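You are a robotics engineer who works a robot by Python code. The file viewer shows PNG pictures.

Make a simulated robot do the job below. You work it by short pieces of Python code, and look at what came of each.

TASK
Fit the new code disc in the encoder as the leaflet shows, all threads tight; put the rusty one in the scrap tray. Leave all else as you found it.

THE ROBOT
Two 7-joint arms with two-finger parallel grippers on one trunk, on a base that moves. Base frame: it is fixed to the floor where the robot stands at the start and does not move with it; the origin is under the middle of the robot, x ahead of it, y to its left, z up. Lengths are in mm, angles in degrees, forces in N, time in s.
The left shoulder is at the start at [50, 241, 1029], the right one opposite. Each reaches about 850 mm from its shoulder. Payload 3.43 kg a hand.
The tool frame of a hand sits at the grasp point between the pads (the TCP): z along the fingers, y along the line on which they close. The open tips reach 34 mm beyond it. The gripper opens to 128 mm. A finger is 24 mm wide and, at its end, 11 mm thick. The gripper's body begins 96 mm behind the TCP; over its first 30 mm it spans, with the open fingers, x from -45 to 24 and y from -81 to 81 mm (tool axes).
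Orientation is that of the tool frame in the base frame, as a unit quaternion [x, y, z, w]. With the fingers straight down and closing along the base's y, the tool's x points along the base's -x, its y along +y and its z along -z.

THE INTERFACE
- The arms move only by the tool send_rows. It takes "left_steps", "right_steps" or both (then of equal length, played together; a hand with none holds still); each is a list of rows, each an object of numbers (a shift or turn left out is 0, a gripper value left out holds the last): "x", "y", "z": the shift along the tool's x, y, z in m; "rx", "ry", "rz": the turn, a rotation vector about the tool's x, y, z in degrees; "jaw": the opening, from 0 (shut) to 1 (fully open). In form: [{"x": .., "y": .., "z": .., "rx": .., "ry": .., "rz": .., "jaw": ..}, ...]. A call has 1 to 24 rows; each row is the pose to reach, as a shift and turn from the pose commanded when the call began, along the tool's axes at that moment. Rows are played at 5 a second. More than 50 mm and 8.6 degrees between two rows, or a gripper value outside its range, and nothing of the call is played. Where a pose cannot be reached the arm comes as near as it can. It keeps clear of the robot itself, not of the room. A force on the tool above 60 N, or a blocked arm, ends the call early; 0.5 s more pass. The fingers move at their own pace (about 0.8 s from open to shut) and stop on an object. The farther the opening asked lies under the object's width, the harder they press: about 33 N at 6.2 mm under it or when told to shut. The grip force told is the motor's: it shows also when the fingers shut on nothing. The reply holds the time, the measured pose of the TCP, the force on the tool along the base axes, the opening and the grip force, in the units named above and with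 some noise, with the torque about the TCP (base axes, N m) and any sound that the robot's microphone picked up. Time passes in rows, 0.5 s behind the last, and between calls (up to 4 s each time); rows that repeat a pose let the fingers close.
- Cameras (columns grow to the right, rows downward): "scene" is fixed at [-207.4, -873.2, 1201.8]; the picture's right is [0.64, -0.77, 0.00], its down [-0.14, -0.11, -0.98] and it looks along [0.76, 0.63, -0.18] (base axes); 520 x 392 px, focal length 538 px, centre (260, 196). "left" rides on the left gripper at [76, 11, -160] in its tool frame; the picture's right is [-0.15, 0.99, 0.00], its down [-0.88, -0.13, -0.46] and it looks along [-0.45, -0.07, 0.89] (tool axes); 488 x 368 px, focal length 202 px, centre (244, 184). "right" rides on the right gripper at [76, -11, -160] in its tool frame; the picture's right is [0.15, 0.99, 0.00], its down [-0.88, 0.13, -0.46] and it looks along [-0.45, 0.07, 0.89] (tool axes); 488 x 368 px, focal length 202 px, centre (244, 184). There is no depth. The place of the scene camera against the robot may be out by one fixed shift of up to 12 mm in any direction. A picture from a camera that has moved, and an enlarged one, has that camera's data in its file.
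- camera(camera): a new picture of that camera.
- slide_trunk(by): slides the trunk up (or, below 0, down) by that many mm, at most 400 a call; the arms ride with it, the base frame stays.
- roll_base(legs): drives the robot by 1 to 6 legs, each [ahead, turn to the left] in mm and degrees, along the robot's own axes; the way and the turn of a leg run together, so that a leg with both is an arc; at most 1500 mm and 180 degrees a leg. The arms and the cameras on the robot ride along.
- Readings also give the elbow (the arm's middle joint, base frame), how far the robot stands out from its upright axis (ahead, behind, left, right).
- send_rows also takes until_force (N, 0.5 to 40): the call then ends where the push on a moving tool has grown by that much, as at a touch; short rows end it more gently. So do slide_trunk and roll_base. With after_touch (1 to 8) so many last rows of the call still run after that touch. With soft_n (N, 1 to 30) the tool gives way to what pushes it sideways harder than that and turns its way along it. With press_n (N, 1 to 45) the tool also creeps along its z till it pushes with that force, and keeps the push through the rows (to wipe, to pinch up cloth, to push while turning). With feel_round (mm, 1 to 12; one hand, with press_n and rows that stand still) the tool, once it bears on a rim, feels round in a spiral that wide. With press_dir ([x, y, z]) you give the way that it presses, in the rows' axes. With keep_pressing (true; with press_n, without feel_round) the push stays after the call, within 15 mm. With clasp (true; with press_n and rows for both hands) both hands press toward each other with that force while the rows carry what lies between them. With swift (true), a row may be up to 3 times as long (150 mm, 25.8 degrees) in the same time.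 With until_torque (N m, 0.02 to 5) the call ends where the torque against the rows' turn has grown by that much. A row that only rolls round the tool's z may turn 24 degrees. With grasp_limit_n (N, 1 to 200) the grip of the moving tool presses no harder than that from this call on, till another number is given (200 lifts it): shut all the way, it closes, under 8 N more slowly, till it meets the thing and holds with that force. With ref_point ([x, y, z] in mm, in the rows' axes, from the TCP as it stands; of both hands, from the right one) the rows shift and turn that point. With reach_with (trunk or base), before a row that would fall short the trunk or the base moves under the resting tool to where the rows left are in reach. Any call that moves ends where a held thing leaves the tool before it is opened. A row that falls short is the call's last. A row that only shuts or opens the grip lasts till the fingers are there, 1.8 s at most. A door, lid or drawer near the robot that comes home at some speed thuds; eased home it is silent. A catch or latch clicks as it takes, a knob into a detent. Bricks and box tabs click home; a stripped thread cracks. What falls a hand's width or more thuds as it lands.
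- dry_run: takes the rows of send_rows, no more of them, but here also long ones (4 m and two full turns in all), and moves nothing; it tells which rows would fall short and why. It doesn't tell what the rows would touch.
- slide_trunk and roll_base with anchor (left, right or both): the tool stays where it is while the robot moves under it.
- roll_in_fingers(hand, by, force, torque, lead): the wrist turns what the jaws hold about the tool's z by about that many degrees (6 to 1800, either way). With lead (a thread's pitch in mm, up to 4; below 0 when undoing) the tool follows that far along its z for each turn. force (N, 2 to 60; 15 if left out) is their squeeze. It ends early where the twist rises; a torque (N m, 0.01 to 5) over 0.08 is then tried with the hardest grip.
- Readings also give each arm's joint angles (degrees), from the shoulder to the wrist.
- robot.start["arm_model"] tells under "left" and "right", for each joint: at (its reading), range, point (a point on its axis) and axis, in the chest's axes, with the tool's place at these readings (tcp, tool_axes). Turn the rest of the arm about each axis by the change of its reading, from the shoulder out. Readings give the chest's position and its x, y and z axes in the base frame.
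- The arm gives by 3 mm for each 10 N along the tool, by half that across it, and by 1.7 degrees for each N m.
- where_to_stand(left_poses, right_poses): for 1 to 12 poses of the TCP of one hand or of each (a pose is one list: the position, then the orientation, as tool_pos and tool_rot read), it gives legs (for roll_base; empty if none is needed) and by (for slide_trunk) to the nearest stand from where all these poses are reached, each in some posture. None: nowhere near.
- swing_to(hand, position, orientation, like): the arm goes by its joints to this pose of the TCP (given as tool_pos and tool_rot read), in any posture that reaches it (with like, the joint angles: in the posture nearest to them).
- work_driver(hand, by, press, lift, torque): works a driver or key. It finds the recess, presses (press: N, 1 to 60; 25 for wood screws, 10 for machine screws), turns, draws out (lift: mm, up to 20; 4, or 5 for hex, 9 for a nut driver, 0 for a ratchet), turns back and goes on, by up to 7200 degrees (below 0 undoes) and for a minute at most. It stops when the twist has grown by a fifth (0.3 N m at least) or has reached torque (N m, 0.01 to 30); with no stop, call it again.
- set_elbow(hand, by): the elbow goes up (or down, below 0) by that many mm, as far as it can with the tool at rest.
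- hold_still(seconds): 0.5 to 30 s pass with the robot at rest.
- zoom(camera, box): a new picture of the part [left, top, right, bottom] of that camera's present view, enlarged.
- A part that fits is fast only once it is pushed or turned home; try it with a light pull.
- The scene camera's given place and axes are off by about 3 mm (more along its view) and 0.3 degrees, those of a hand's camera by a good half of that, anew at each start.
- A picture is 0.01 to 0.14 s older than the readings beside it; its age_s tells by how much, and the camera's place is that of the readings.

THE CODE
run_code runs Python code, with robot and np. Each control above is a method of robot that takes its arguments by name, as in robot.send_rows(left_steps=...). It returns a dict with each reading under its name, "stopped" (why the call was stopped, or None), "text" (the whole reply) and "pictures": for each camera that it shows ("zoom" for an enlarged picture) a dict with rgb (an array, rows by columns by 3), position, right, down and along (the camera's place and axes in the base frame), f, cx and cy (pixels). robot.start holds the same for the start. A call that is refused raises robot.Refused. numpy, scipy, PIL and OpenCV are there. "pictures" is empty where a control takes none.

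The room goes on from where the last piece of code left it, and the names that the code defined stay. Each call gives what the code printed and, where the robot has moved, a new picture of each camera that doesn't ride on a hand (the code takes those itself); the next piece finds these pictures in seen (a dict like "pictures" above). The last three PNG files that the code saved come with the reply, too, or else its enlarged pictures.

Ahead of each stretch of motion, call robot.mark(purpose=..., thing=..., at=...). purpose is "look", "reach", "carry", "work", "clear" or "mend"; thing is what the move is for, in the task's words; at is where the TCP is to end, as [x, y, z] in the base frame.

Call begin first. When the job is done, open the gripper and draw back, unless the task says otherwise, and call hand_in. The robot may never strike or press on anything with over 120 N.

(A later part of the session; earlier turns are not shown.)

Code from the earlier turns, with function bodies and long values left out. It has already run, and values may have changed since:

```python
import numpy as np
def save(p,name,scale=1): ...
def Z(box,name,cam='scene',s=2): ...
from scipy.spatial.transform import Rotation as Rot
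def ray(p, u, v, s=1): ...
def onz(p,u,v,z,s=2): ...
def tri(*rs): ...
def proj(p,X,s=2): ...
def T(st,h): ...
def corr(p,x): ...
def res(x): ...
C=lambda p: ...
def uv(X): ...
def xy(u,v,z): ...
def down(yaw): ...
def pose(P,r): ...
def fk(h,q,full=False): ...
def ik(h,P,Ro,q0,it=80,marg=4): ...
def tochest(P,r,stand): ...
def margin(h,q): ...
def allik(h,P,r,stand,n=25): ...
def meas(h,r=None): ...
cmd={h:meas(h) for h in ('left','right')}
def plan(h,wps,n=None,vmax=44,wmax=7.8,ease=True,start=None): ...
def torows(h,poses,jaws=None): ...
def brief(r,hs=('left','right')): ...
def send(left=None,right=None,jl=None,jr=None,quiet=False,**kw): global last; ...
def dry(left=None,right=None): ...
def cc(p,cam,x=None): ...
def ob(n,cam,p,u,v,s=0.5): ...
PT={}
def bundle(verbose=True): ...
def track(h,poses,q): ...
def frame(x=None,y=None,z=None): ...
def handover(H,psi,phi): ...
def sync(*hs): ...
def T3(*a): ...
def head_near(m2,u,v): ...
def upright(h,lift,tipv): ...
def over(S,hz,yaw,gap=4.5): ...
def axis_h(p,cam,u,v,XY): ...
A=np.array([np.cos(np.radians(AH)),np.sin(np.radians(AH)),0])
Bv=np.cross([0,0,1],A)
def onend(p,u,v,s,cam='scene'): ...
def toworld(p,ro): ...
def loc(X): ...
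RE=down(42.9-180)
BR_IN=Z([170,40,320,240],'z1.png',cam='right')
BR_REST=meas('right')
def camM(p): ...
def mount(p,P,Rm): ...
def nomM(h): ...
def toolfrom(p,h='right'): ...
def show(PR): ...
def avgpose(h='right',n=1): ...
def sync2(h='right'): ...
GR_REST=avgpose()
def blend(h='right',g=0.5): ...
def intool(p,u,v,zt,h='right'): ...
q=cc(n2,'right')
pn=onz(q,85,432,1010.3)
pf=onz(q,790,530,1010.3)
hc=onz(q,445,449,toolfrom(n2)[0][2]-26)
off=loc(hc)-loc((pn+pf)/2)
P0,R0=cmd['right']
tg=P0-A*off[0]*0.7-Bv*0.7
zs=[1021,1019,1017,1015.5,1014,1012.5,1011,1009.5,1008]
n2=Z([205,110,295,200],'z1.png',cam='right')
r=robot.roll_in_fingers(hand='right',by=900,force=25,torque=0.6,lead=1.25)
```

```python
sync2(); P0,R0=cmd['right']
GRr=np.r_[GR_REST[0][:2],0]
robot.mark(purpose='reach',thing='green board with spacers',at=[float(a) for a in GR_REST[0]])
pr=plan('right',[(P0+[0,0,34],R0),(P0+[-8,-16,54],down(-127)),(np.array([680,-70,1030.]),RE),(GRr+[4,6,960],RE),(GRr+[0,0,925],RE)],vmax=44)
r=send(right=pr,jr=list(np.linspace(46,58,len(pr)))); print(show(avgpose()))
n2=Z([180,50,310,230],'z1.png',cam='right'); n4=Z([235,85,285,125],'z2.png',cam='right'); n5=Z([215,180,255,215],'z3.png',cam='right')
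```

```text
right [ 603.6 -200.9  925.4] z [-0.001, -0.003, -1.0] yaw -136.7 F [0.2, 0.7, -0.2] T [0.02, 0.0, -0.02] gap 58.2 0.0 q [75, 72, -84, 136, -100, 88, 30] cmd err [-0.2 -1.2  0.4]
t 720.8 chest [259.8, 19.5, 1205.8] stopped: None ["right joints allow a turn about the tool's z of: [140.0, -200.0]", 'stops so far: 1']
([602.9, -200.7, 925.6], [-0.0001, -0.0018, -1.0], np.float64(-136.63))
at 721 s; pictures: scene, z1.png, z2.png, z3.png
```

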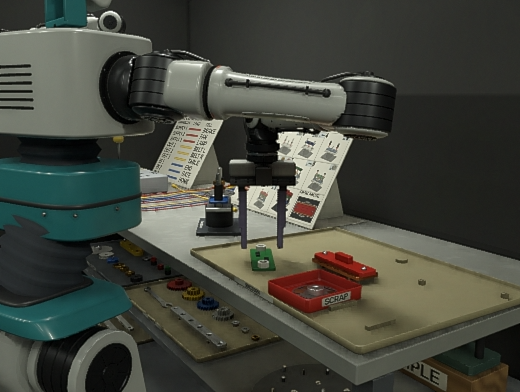

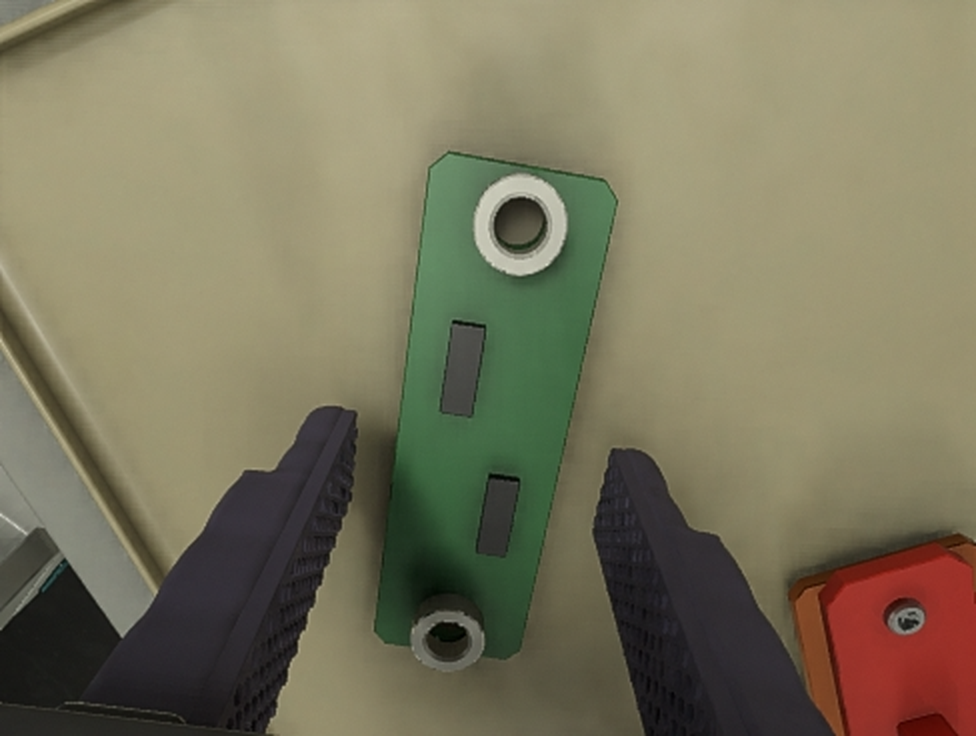

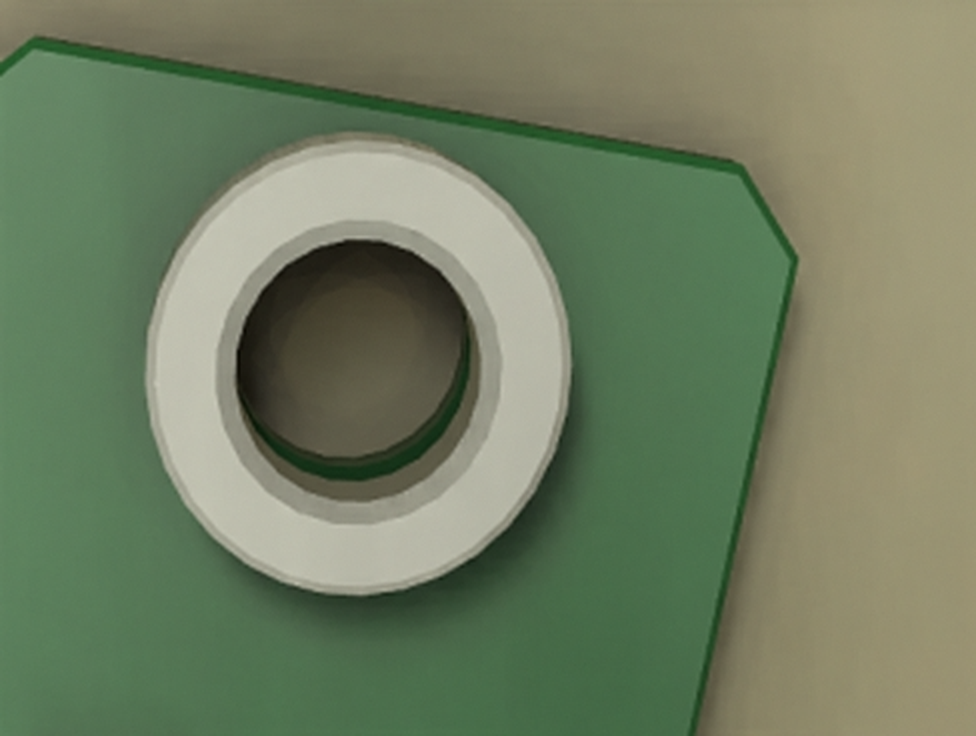

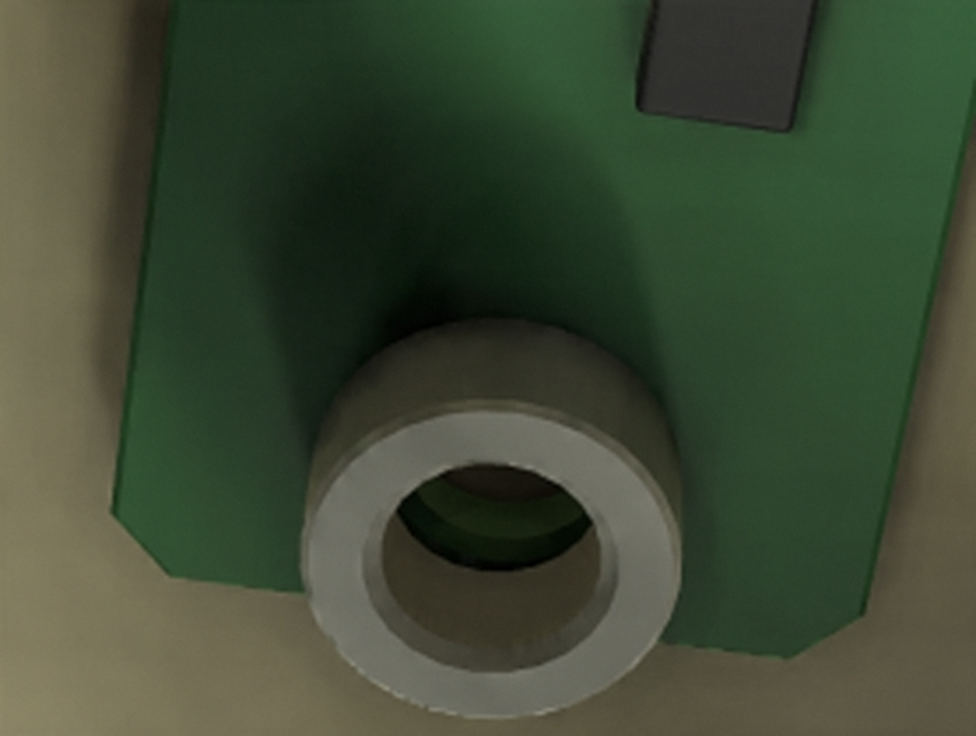

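```python
zt=925.5-869.7; zs_=zt-10.3
cs=[intool(n2,429,169,zt),intool(n2,617,202,zt),intool(n5,115,511,zt),intool(n5,865,613,zt)]
ends=[(intool(n4,36,50,zt)+intool(n4,739,175,zt))/2,(intool(n5,171,577,zt)+intool(n5,789,658,zt))/2]
sp=[intool(n4,358,372,zs_),intool(n5,491,567,zs_)]
print(np.array(cs),np.array(ends),np.array(sp))
c=(ends[0]+ends[1])/2; dirv=(ends[0]-ends[1]); ang=np.degrees(np.arctan2(dirv[1],dirv[0])); print(c,np.linalg.norm(dirv),ang)
dirv/=np.linalg.norm(dirv)
for s in sp: print('spacer',(s-c)@dirv,np.cross(dirv,s-c)[2])
```

```text
[[ 65.5 -21.6  55.8]
 [ 65.2  24.   55.8]
 [-65.4 -22.5  55.8]
 [-65.8  23.1  55.8]] [[ 69.2   1.4  55.8]
 [-69.6   0.1  55.8]] [[ 57.4   1.4  45.5]
 [-59.1  -0.2  45.5]]
[-0.2  0.8 55.8] 138.84137880494634 0.5390789483719947
spacer 57.575142376217656 0.06975541831830079
spacer -58.87001568706796 -0.4837306477703338
at 721 s; pictures: none, as the robot has not moved
```

```python
P0,R0=cmd['right']; Pm,Rm_=avgpose(); tg=P0+R0.apply([c[0],c[1]-0.4,0]); tg[2]=P0[2]+(898.4-Pm[2])
R1=R0*Rot.from_euler('z',0.45,degrees=True)
pr=[(P0+(tg-P0)*t,R1) for t in (0.25,0.5,0.72,0.88,1.0)]
r=send(right=pr,jr=56,until_force=4)
r=send(right=[cmd['right']],jr=0,grasp_limit_n=20); print(show(avgpose()))
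x=Z([180,50,310,230],'z1.png',cam='right'); o2=Z([215,215,315,290],'z2.png')
```

```text
right [ 604.2 -201.   898. ] z [0.001, -0.002, -1.0] yaw -137.4 F [-0.4, -0.4, -0.9] T [0.03, -0.01, -0.02] gap 56.4 0.2 q [71, 71, -86, 135, -105, 84, 31] cmd err [ 0.3 -0.9  0.2]
t 722.3 chest [259.8, 19.5, 1205.8] stopped: None ["right joints allow a turn about the tool's z of: [140.0, -200.0]", 'stops so far: 1']
right [ 604.2 -200.9  898.1] z [0.001, -0.002, -1.0] yaw -137.4 F [-0.7, -0.7, 0.3] T [0.03, -0.03, 0.03] gap 45.7 19.2 q [71, 71, -86, 135, -105, 84, 30] cmd err [ 0.3 -0.8  0.3]
t 723.4 chest [259.8, 19.5, 1205.8] stopped: None ["right joints allow a turn about the tool's z of: [140.0, -200.0]", 'stops so far: 1']
([604.1, -200.4, 897.7], [0.0017, -0.0022, -1.0], np.float64(-137.45))
at 723 s; pictures: scene, z1.png, z2.png
```

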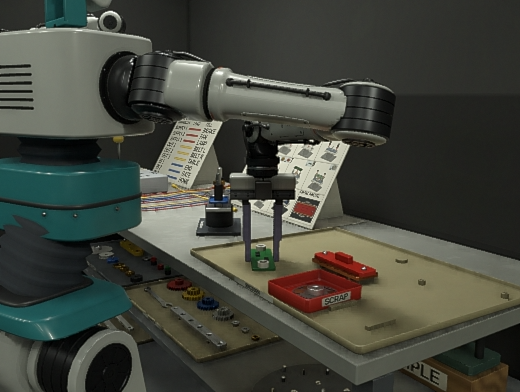

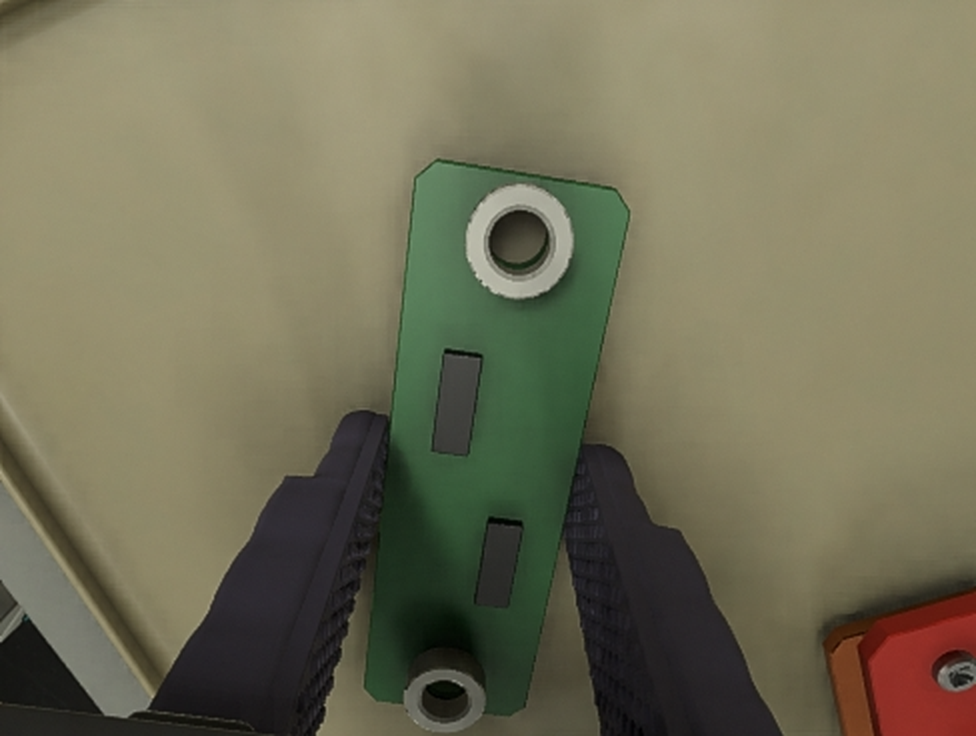

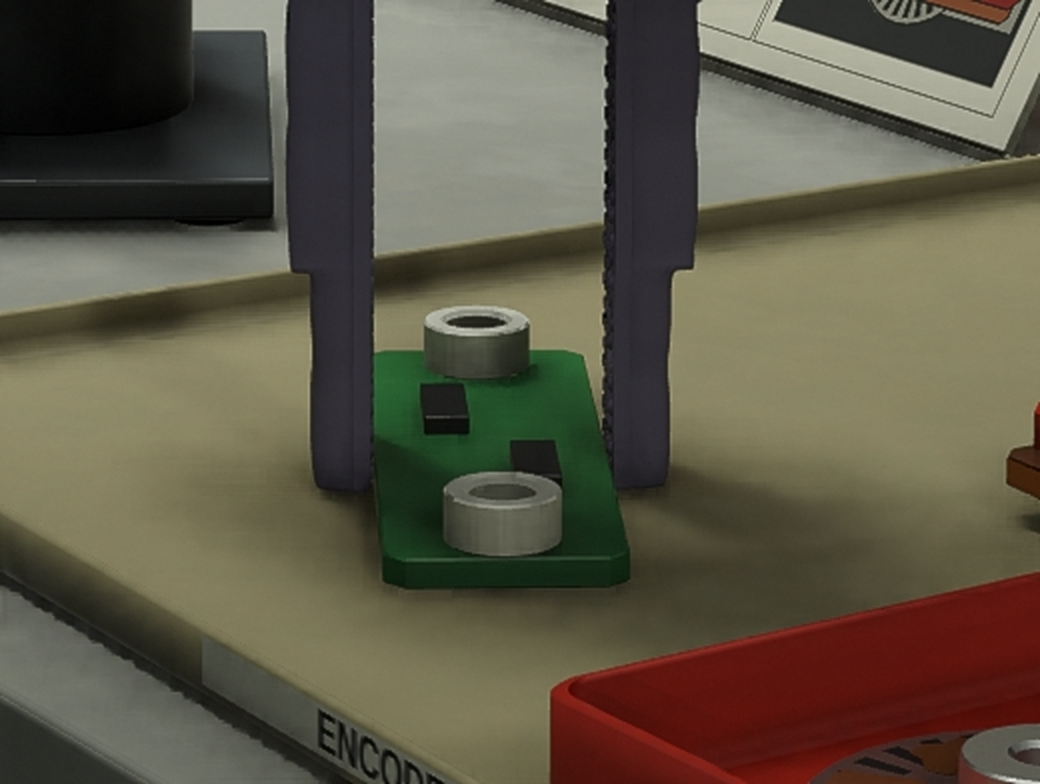

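```python
GH=np.array([750.8,65.4,0])
robot.mark(purpose='carry',thing='green board with spacers',at=[750.8,65.4,1020.0])
blend('right',0.5); P0,R0=cmd['right']
pr=plan('right',[(P0+[3,5,45],R0),(np.array([700,-50,1050.]),RE),(GH+[-3,-6,1062],RE),(GH+[0,0,1050],RE)],vmax=26)
print(len(pr),[np.round(p[0]).tolist() for p in pr[-12:]]); dry(right=pr)
```

```text
18 [[643.0, -142.0, 1009.0], [657.0, -122.0, 1022.0], [671.0, -100.0, 1033.0], [684.0, -79.0, 1042.0], [696.0, -58.0, 1048.0], [706.0, -38.0, 1052.0], [717.0, -14.0, 1056.0], [727.0, 11.0, 1059.0], [737.0, 34.0, 1061.0], [745.0, 53.0, 1062.0], [750.0, 63.0, 1057.0], [751.0, 65.0, 1050.0]]
every row is in reach
at 723 s; pictures: scene
```

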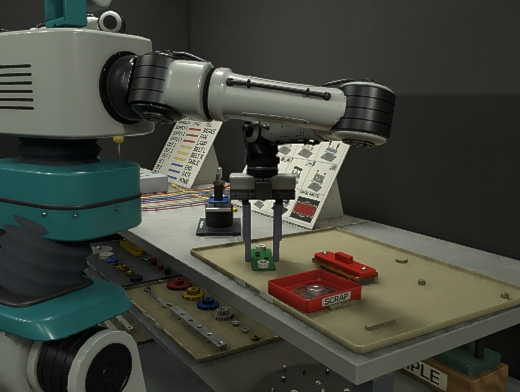

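```python
r=send(right=pr); print(show(avgpose()))
o1=Z([190,150,250,195],'z2.png'); n2=Z([180,50,310,230],'z1.png',cam='right'); n4=Z([235,85,285,125],'z3.png',cam='right')
```

```text
right [ 750.1   66.  1050.9] z [0.004, 0.001, -1.0] yaw -136.9 F [0.0, 1.0, 0.8] T [0.03, -0.04, 0.02] gap 45.7 20.2 q [94, 12, -81, 79, -88, 100, 32] cmd err [-0.7  0.6  0.9]
t 727.3 chest [259.9, 19.5, 1205.7] stopped: None ["right joints allow a turn about the tool's z of: [140.0, -200.0]", 'stops so far: 1']
([750.0, 65.7, 1050.7], [0.005, 0.0011, -1.0], np.float64(-136.94))
at 727 s; pictures: scene, z2.png, z1.png, z3.png
```

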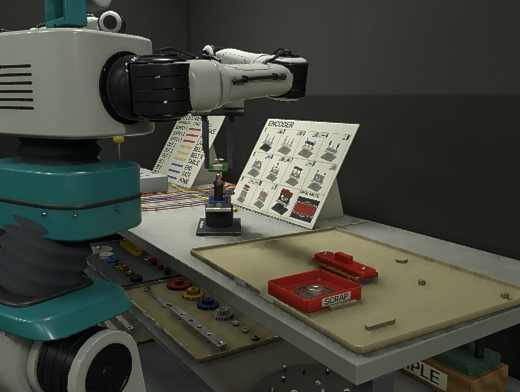

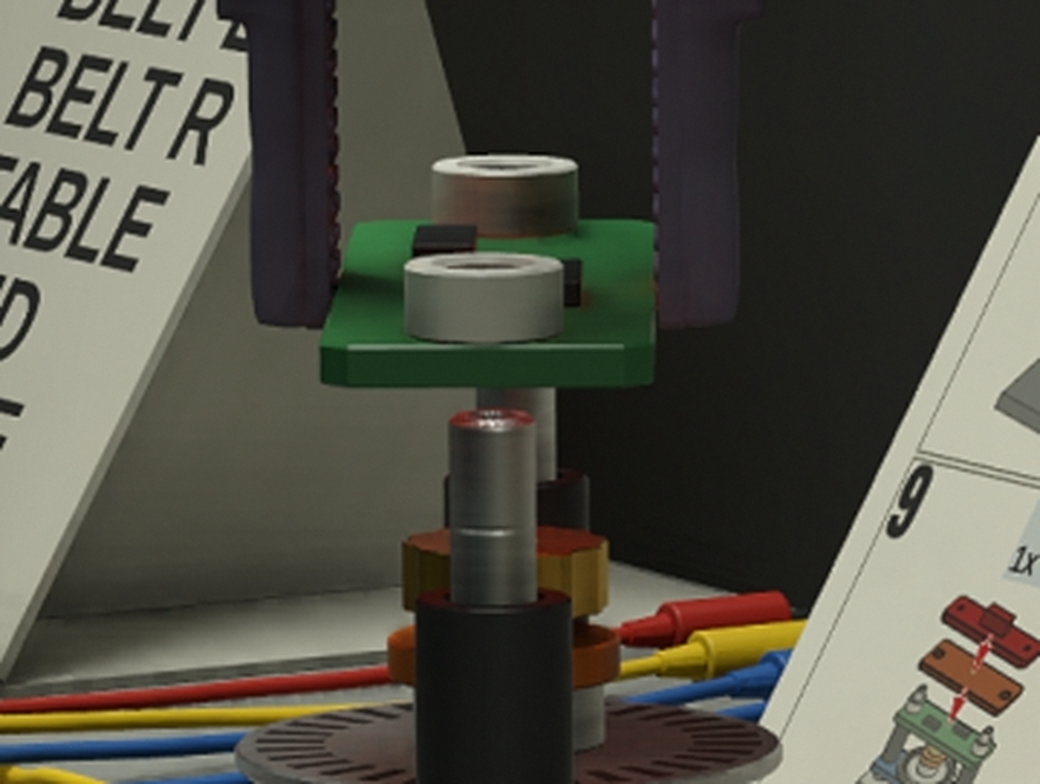

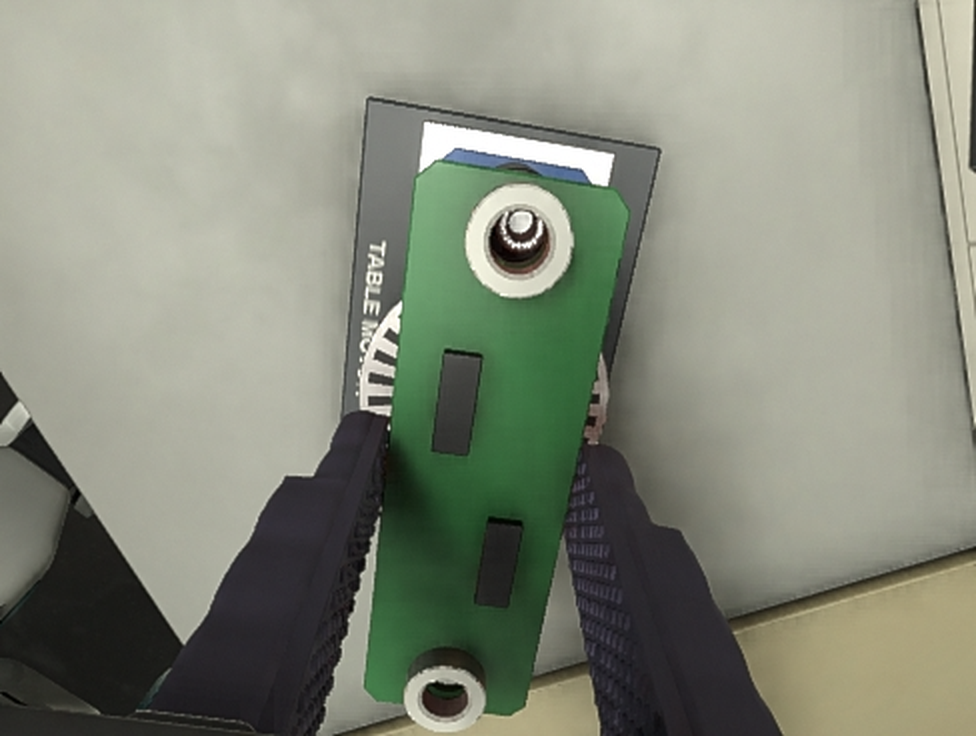

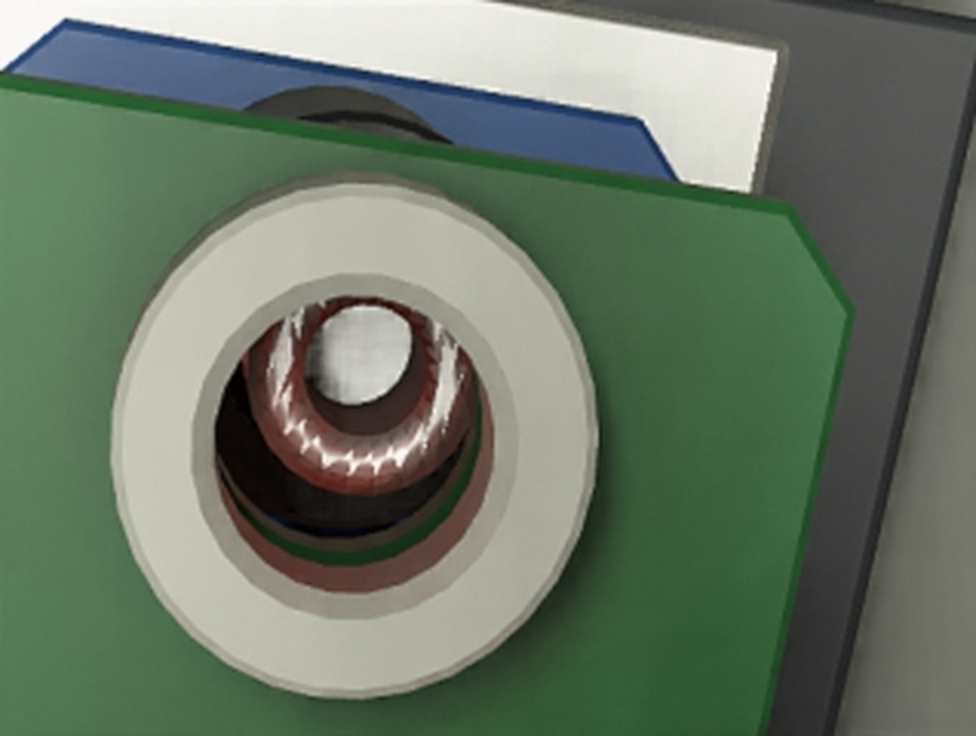

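```python
Pz=toolfrom(n4)[0][2]; q=cc(n4,'right')
pf=onz(q,364,368,1010.3); sf=onz(q,355,445,Pz-18); be=(onz(q,791,217,Pz-28.3))
print(loc(sf)-loc(pf), loc(be)-loc(pf))
print('near spacer',loc(onz(cc(n2,'right'),445,696,Pz-18))-loc(pf)+[116,0,0])
```

```text
[-1.3  1.1 22.1] [ 10.4 -17.8  11.8]
near spacer [ 0.2  1.5 22.1]
at 727 s; pictures: none, as the robot has not moved
```

```python
P0,R0=cmd['right']; tg=P0+A*1.1-Bv*1.0; R1=Rot.from_euler('z',-0.3,degrees=True)*R0
zs=[1048,1046,1044,1042,1040,1038,1036,1034]
r=send(right=[(np.r_[tg[:2],z],R1) for z in zs],until_force=4); print(show(avgpose()))
o1=Z([190,150,250,195],'z2.png'); n3=Z([0,95,170,230],'z3.png',cam='left')
```

```text
right [ 750.8   65.8 1034.8] z [0.004, 0.001, -1.0] yaw -137.4 F [-0.5, 1.0, -0.9] T [-0.01, 0.0, 0.01] gap 45.7 19.8 q [92, 13, -82, 79, -89, 99, 32] cmd err [-1.5  0.4  0.8]
t 729.2 chest [259.7, 19.4, 1205.7] stopped: None ["right joints allow a turn about the tool's z of: [140.0, -200.0]", 'stops so far: 1']
([751.4, 65.6, 1034.2], [0.0041, 0.0016, -1.0], np.float64(-137.43))
at 729 s; pictures: scene, z2.png, z3.png
```

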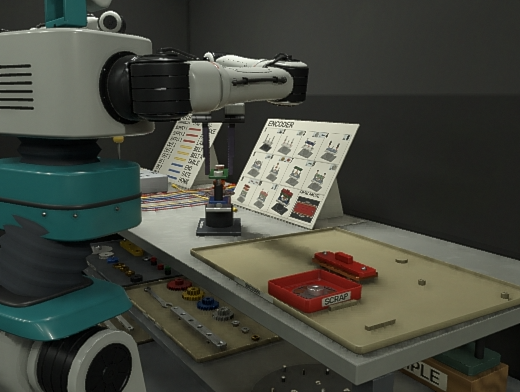

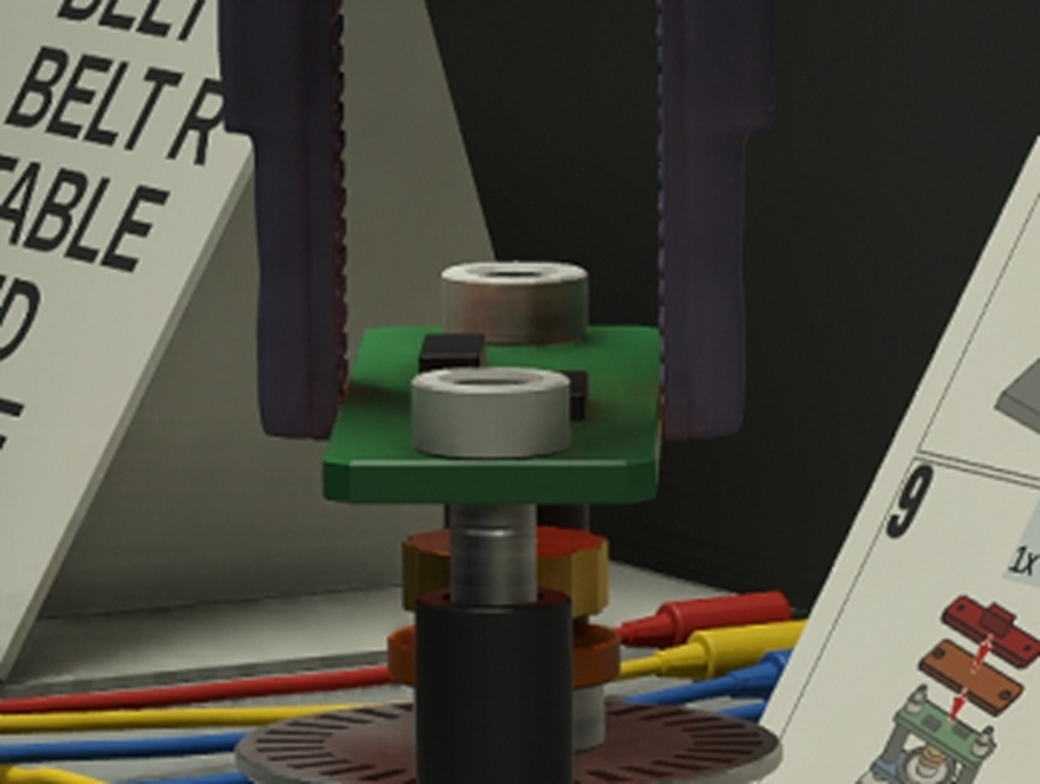

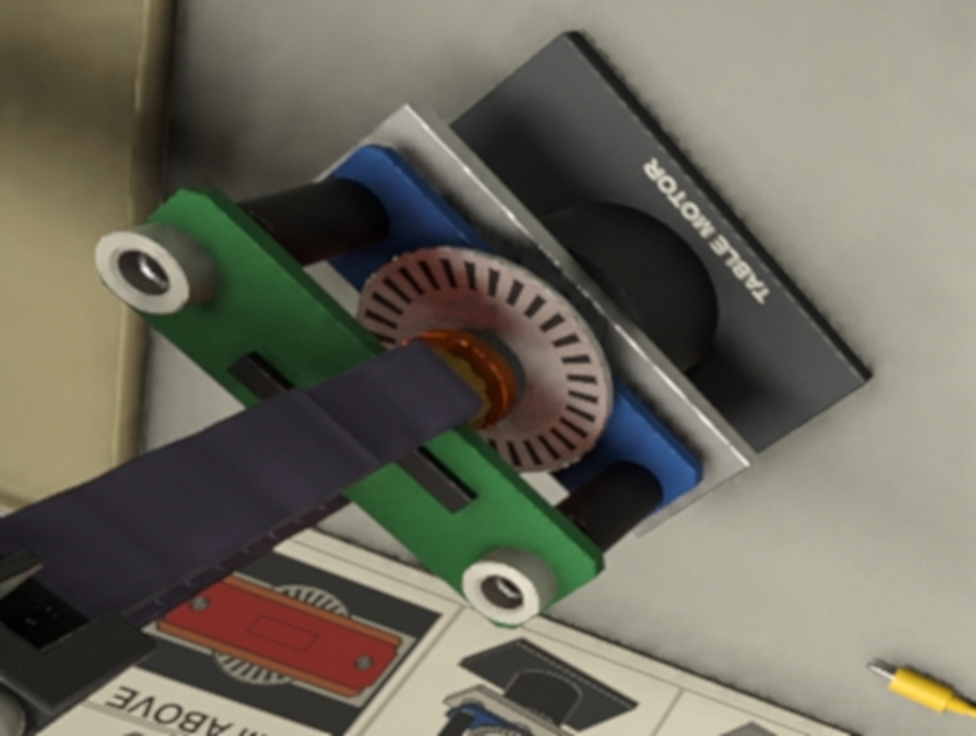

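```python
P0,R0=cmd['right']
zs=[1031,1027,1024,1021.5,1019.5,1018,1016.5,1015]
r=send(right=[(np.r_[P0[:2],z],R0) for z in zs],until_force=4); print(show(avgpose()))
o1=Z([190,150,260,203],'z2.png')
```

```text
right [ 751.2   66.8 1019.2] z [0.002, 0.001, -1.0] yaw -137.4 F [1.0, 0.2, 0.5] T [-0.05, 0.03, 0.0] gap 45.7 19.8 q [91, 13, -83, 79, -90, 98, 32] cmd err [0. 0. 0.]
t 731.3 chest [259.7, 19.5, 1205.7] stopped: stopped in row 8 (right hand): the force on the tool changed by as much as was asked; the commanded pose now lies on the row's line, as far along as the tool got ["right joints allow a turn about the tool's z of: [140.0, -200.0]", 'stops so far: 1', "stopped in row 8 (right hand): the force on the tool changed by as much as was asked; the commanded pose now lies on the row's line, as far along as the tool got"]
([750.8, 66.8, 1019.4], [0.0031, 0.0012, -1.0], np.float64(-137.46))
at 731 s; pictures: scene, z2.png
```

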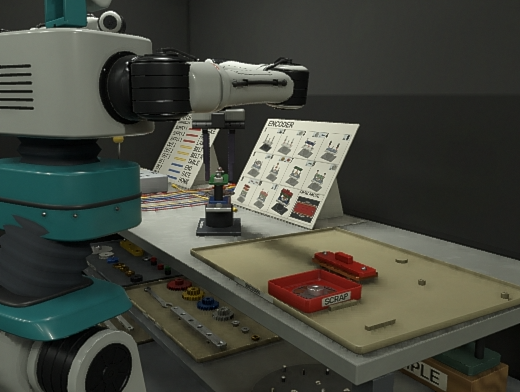

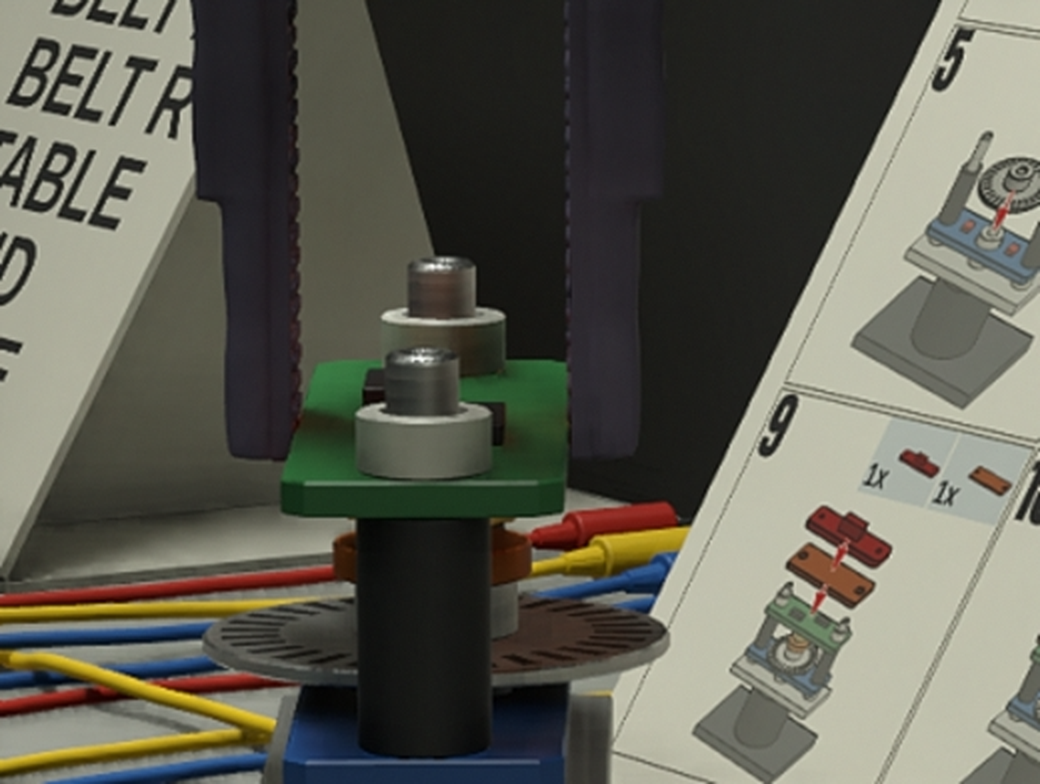

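```python
P0,R0=cmd['right']
robot.mark(purpose='clear',thing='green board with spacers',at=[float(a) for a in P0+[0,0,45]])
r=send(right=[(P0,R0)],jr=58,quiet=True)
BRr=np.r_[BR_REST[0][:2],0]
robot.mark(purpose='reach',thing='brown plate with cover',at=[float(a) for a in BR_REST[0]])
pr=plan('right',[(P0+[0,0,26],R0),(P0+[-3,-20,46],down(-135)),(np.array([705,-170,1030.]),down(-122)),(BRr+[3,10,975],down(-109.5)),(BRr+[0,0,945],down(-108.7))],vmax=45)
dry(right=pr+[(BRr+[0,0,903],down(-108.7)),(BRr+[0,0,975],down(-108.7)),(np.array([738,-70,1068.]),down(-130)),(GH+[0,0,1060],RE)])
r=send(right=pr,jr=list(np.linspace(58,67,len(pr)))); print(show(avgpose()))
n2=Z([180,60,310,220],'z1.png',cam='right')
```

```text
every row is in reach
right [ 654.3 -369.   944.6] z [-0.002, 0.003, -1.0] yaw -108.3 F [0.1, 0.9, 0.1] T [0.02, 0.0, 0.02] gap 71.9 0.0 q [80, 93, -85, 118, -92, 85, -38] cmd err [ 3.1 -3.2 -0.4]
t 735.5 chest [260.4, 19.2, 1203.6] stopped: None ["right joints allow a turn about the tool's z of: [210.0, -130.0]", 'stops so far: 1']
([654.0, -368.2, 944.8], [-0.0014, 0.0043, -1.0], np.float64(-108.35))
at 736 s; pictures: scene, z1.png
```

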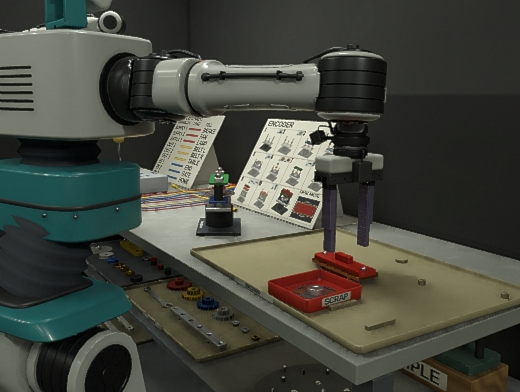

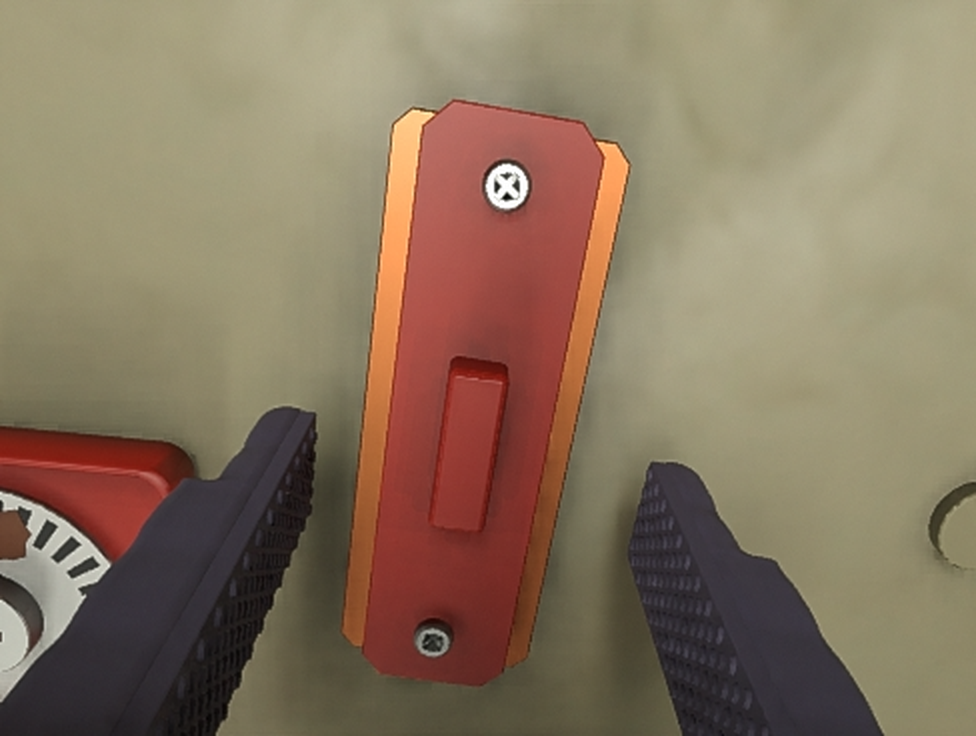

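```python
def quad(p,pts,zt):
    X=np.array([intool(p,*a,zt) for a in pts]); c=X.mean(0); d=(X[0]+X[1]-X[2]-X[3]); return c,np.degrees(np.arctan2(d[1],d[0])),np.linalg.norm(X[0]-X[1])
zt=944.7-877
cb=quad(n2,[(392,124),(630,164),(342,634),(528,657)],zt); cc_=quad(n2,[(423,126),(604,157),(362,656),(505,672)],zt-7.1); print(cb,cc_)
print('before',quad(BR_IN,[(406,190),(637,229),(360,656),(532,677)],25.9),quad(BR_IN,[(436,190),(614,220),(381,681),(513,694)],18.8))
P0,R0=cmd['right']; Pm,Rm_=avgpose(); tg=P0+R0.apply([cb[0][0],cb[0][1]-0.4,0])*0.85; tg[2]=P0[2]+(902.5-Pm[2])
R1=R0*Rot.from_euler('z',cb[1]-0.1,degrees=True)
pr=plan('right',[(np.r_[tg[:2],925],R1),(tg,R1)],vmax=16)
r=send(right=pr,jr=67); print(show(avgpose()))
x=Z([170,40,320,240],'z1.png',cam='right')
```

```text
(array([ 2. , -2.5, 67.7]), np.float64(0.08317531921165143), np.float64(53.49978588484046)) (array([ 1.6, -2.4, 60.6]), np.float64(0.11272197044341097), np.float64(39.38933179372607))
before (array([ 0.2,  0.1, 25.9]), np.float64(0.3006065167106526), np.float64(53.61573715324989)) (array([-0.2,  0.6, 18.8]), np.float64(-0.01763282034678148), np.float64(39.6290269476703))
right [ 650.3 -365.8  902.2] z [-0.004, 0.005, -1.0] yaw -108.3 F [0.6, -0.1, -0.1] T [0.0, 0.02, 0.01] gap 66.5 0.1 q [75, 92, -88, 118, -96, 78, -37] cmd err [ 0.9 -2.4 -0.5]
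t 736.6 chest [260.4, 19.2, 1203.6] stopped: None ["right joints allow a turn about the tool's z of: [200.0, -130.0]", 'stops so far: 1']
([650.5, -365.6, 902.2], [-0.0026, 0.0038, -1.0], np.float64(-108.35))
at 737 s; pictures: scene, z1.png
```

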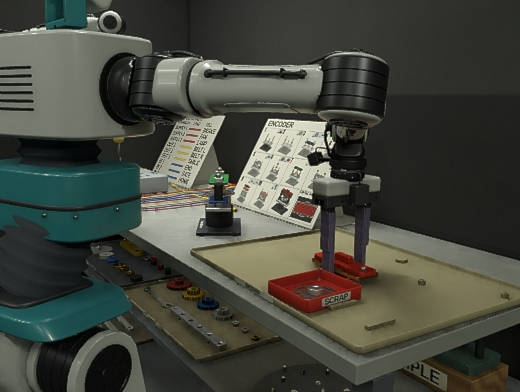

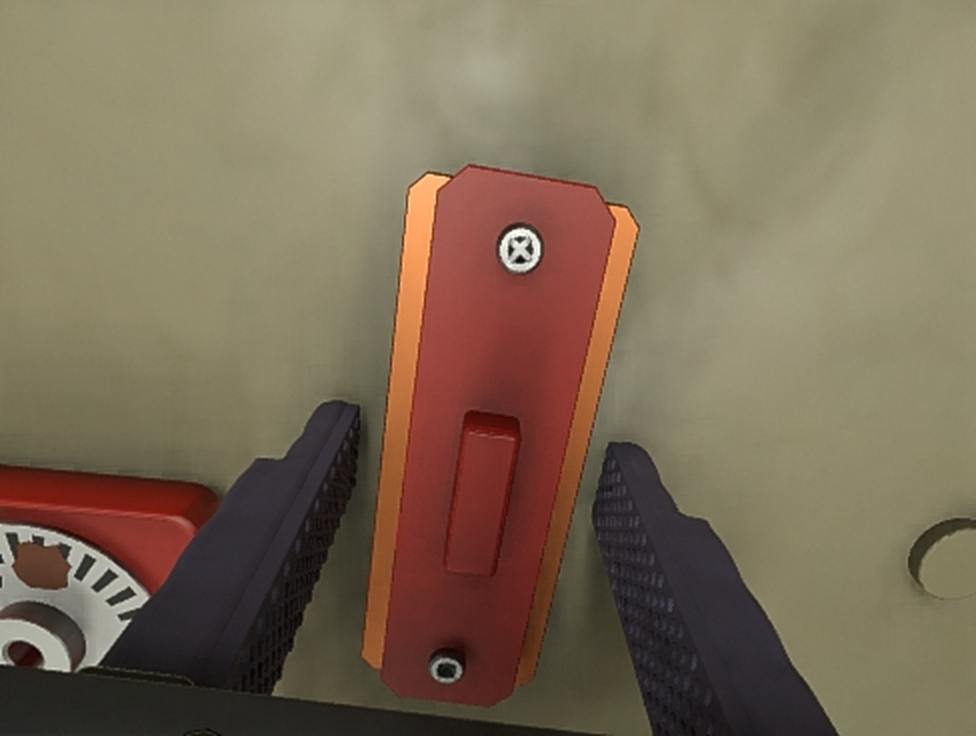

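```python
r=send(right=[cmd['right']],jr=0,grasp_limit_n=20); print(show(avgpose()))
BH=np.array([750.7,64.9,0])
robot.mark(purpose='carry',thing='brown plate with cover',at=[750.7,64.9,1033.5])
blend('right',0.5); P0,R0=cmd['right']
pr=plan('right',[(P0+[2,5,48],R0),(np.array([725,-100,1056.]),down(-128)),(BH+[-2,-7,1061],RE),(BH+[0,0,1047],RE)],vmax=33)
print(len(pr),[np.round(p[0]).tolist() for p in pr[-9:]])
r=send(right=pr); print(show(avgpose()))
o1=Z([190,150,250,195],'z2.png'); n2=Z([170,40,320,240],'z1.png',cam='right'); n3=Z([0,95,170,230],'z3.png',cam='left')
```

```text
right [ 650.3 -365.8  902.3] z [-0.004, 0.002, -1.0] yaw -108.3 F [0.8, -0.1, 0.0] T [-0.02, -0.01, 0.02] gap 53.7 19.8 q [75, 92, -88, 118, -96, 78, -37] cmd err [ 0.9 -2.4 -0.4]
t 737.8 chest [260.4, 19.2, 1203.6] stopped: None ["right joints allow a turn about the tool's z of: [200.0, -130.0]", 'stops so far: 1']
([650.6, -365.6, 902.2], [-0.0028, 0.0024, -1.0], np.float64(-108.36))
20 [[720.0, -124.0, 1054.0], [726.0, -96.0, 1056.0], [731.0, -66.0, 1058.0], [735.0, -34.0, 1059.0], [739.0, -2.0, 1060.0], [743.0, 27.0, 1061.0], [747.0, 50.0, 1061.0], [750.0, 62.0, 1055.0], [751.0, 65.0, 1047.0]]
right [ 752.1   63.6 1047.8] z [-0.002, -0.001, -1.0] yaw -136.9 F [0.2, 0.5, -1.2] T [0.01, -0.02, 0.01] gap 53.7 19.2 q [95, 13, -84, 78, -86, 98, 32] cmd err [ 1.4 -1.3  0.8]
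t 742.3 chest [260.7, 18.8, 1207.2] stopped: None ["right joints allow a turn about the tool's z of: [140.0, -200.0]", 'stops so far: 1']
([751.4, 63.9, 1047.3], [-0.0018, -0.0019, -1.0], np.float64(-136.98))
at 742 s; pictures: scene, z2.png, z1.png, z3.png
```

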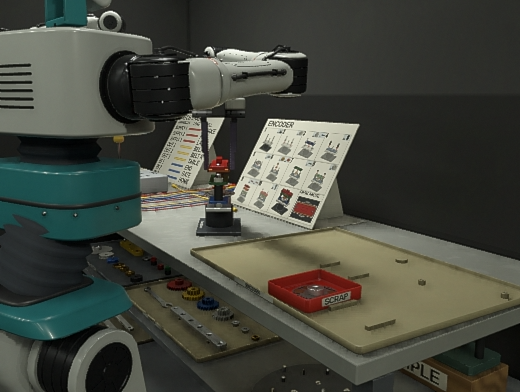

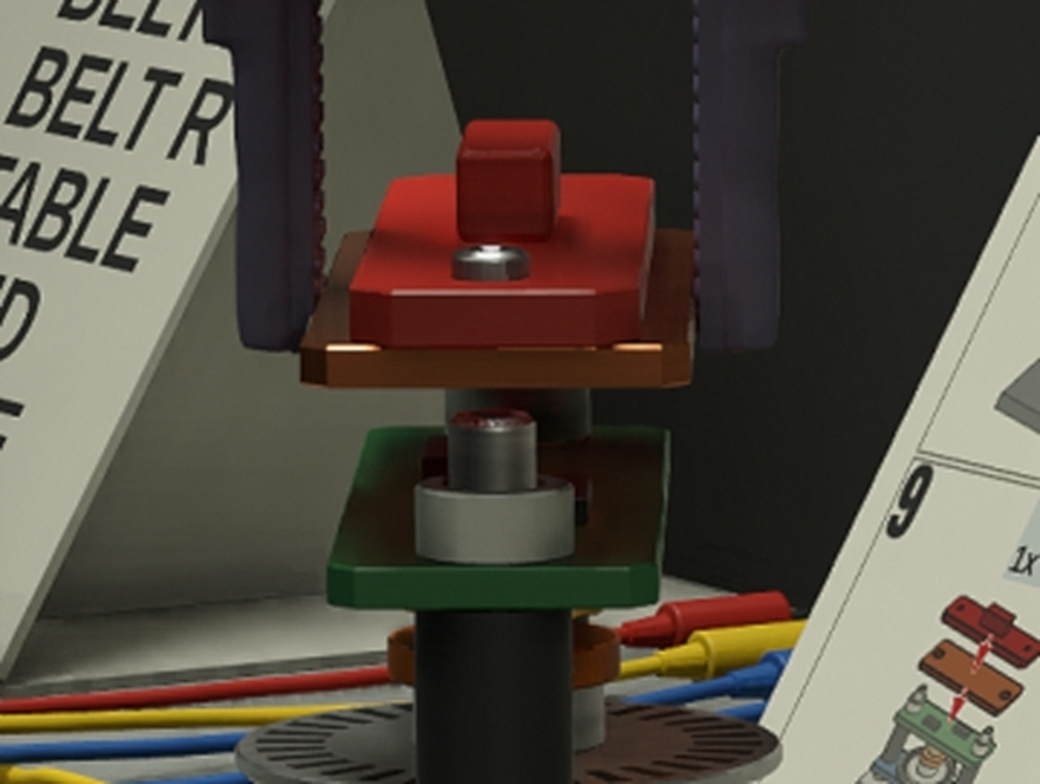

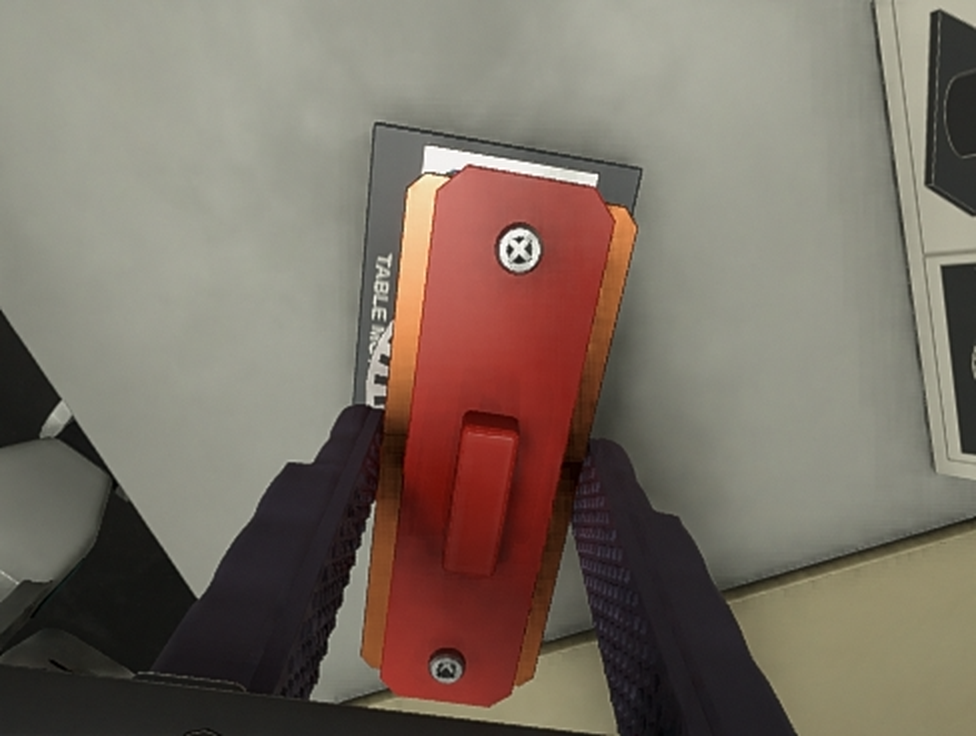

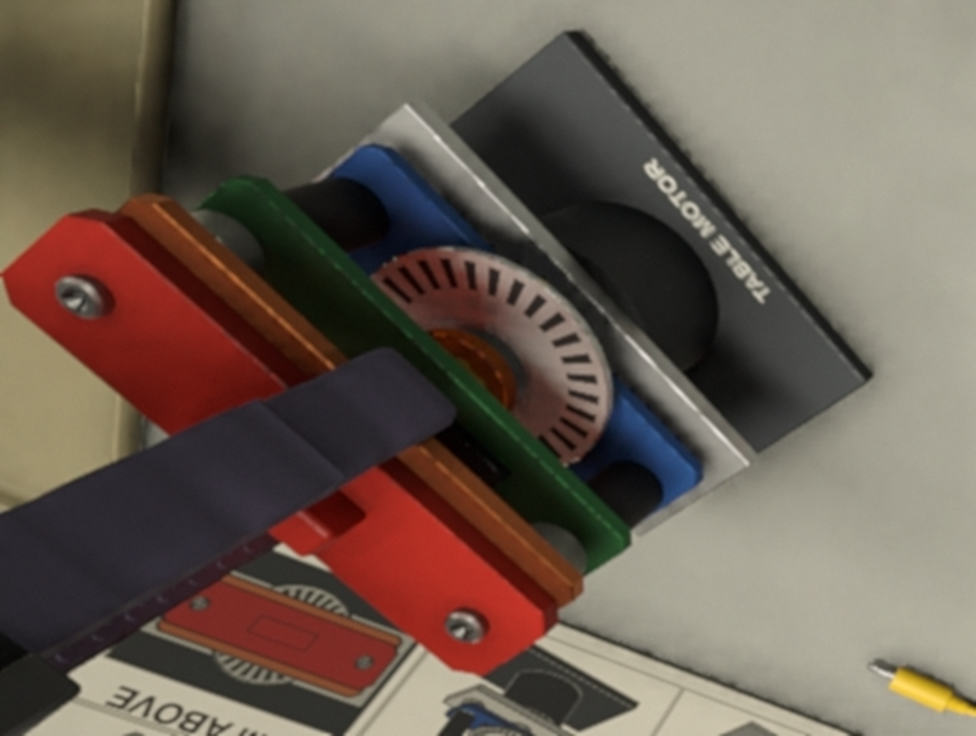

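```python
ql=cc(n3,'left')
pn=onz(ql,157,267,1010.3); pf=onz(ql,511,582,1010.3)
zz=onend(o1,491,249,-58)[1]; print(zz)
sn=onz(ql,76,298,zz); sf=onz(ql,461,630,zz); print(loc(sn)-loc(pn),loc(sf)-loc(pf))
qr=cc(n2,'right'); print(loc(onz(qr,519,250,zz))-loc(onz(qr,424,147,928.5)), loc(PT['postF'])-loc(PT['p3']))
qb=cc(BR_IN,'right'); print(loc(onz(qb,518,250,1048.3))-loc(onz(qb,428,146,928.5)))
```

```text
1033.764289003467
[ 1.9  0.8 23.5] [ 1.7 -0.3 23.5]
[-15.6 -30.3 105.3] [-17.9 -29.2  82.1]
[-17.1 -30.2 119.8]
at 742 s; pictures: none, as the robot has not moved
```

```python
P0,R0=cmd['right']; tg=P0-A*1.3+Bv*0.6
zs=[1045,1043,1041,1039,1037,1035,1033.5,1032,1030.5,1029]
r=send(right=[(np.r_[tg[:2],z],R0) for z in zs],until_force=4); print(show(avgpose()))
o1=Z([190,135,260,188],'z2.png'); n3=Z([0,95,170,220],'z3.png',cam='left'); n2=Z([170,40,320,240],'z1.png',cam='right')
```

```text
right [ 750.2   64.9 1033.3] z [0.0, 0.0, -1.0] yaw -136.9 F [1.0, 0.3, -0.6] T [0.06, -0.09, 0.0] gap 53.7 19.8 q [94, 13, -84, 79, -87, 97, 32] cmd err [0. 0. 0.]
t 744.9 chest [260.5, 18.8, 1207.2] stopped: stopped in row 10 (right hand): the force on the tool changed by as much as was asked; the commanded pose now lies on the row's line, as far along as the tool got ["right joints allow a turn about the tool's z of: [140.0, -200.0]", 'stops so far: 1', "stopped in row 10 (right hand): the force on the tool changed by as much as was asked; the commanded pose now lies on the row's line, as far along as the tool got"]
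([750.2, 64.7, 1033.2], [0.0005, -0.0003, -1.0], np.float64(-136.96))
at 745 s; pictures: scene, z2.png, z3.png, z1.png
```

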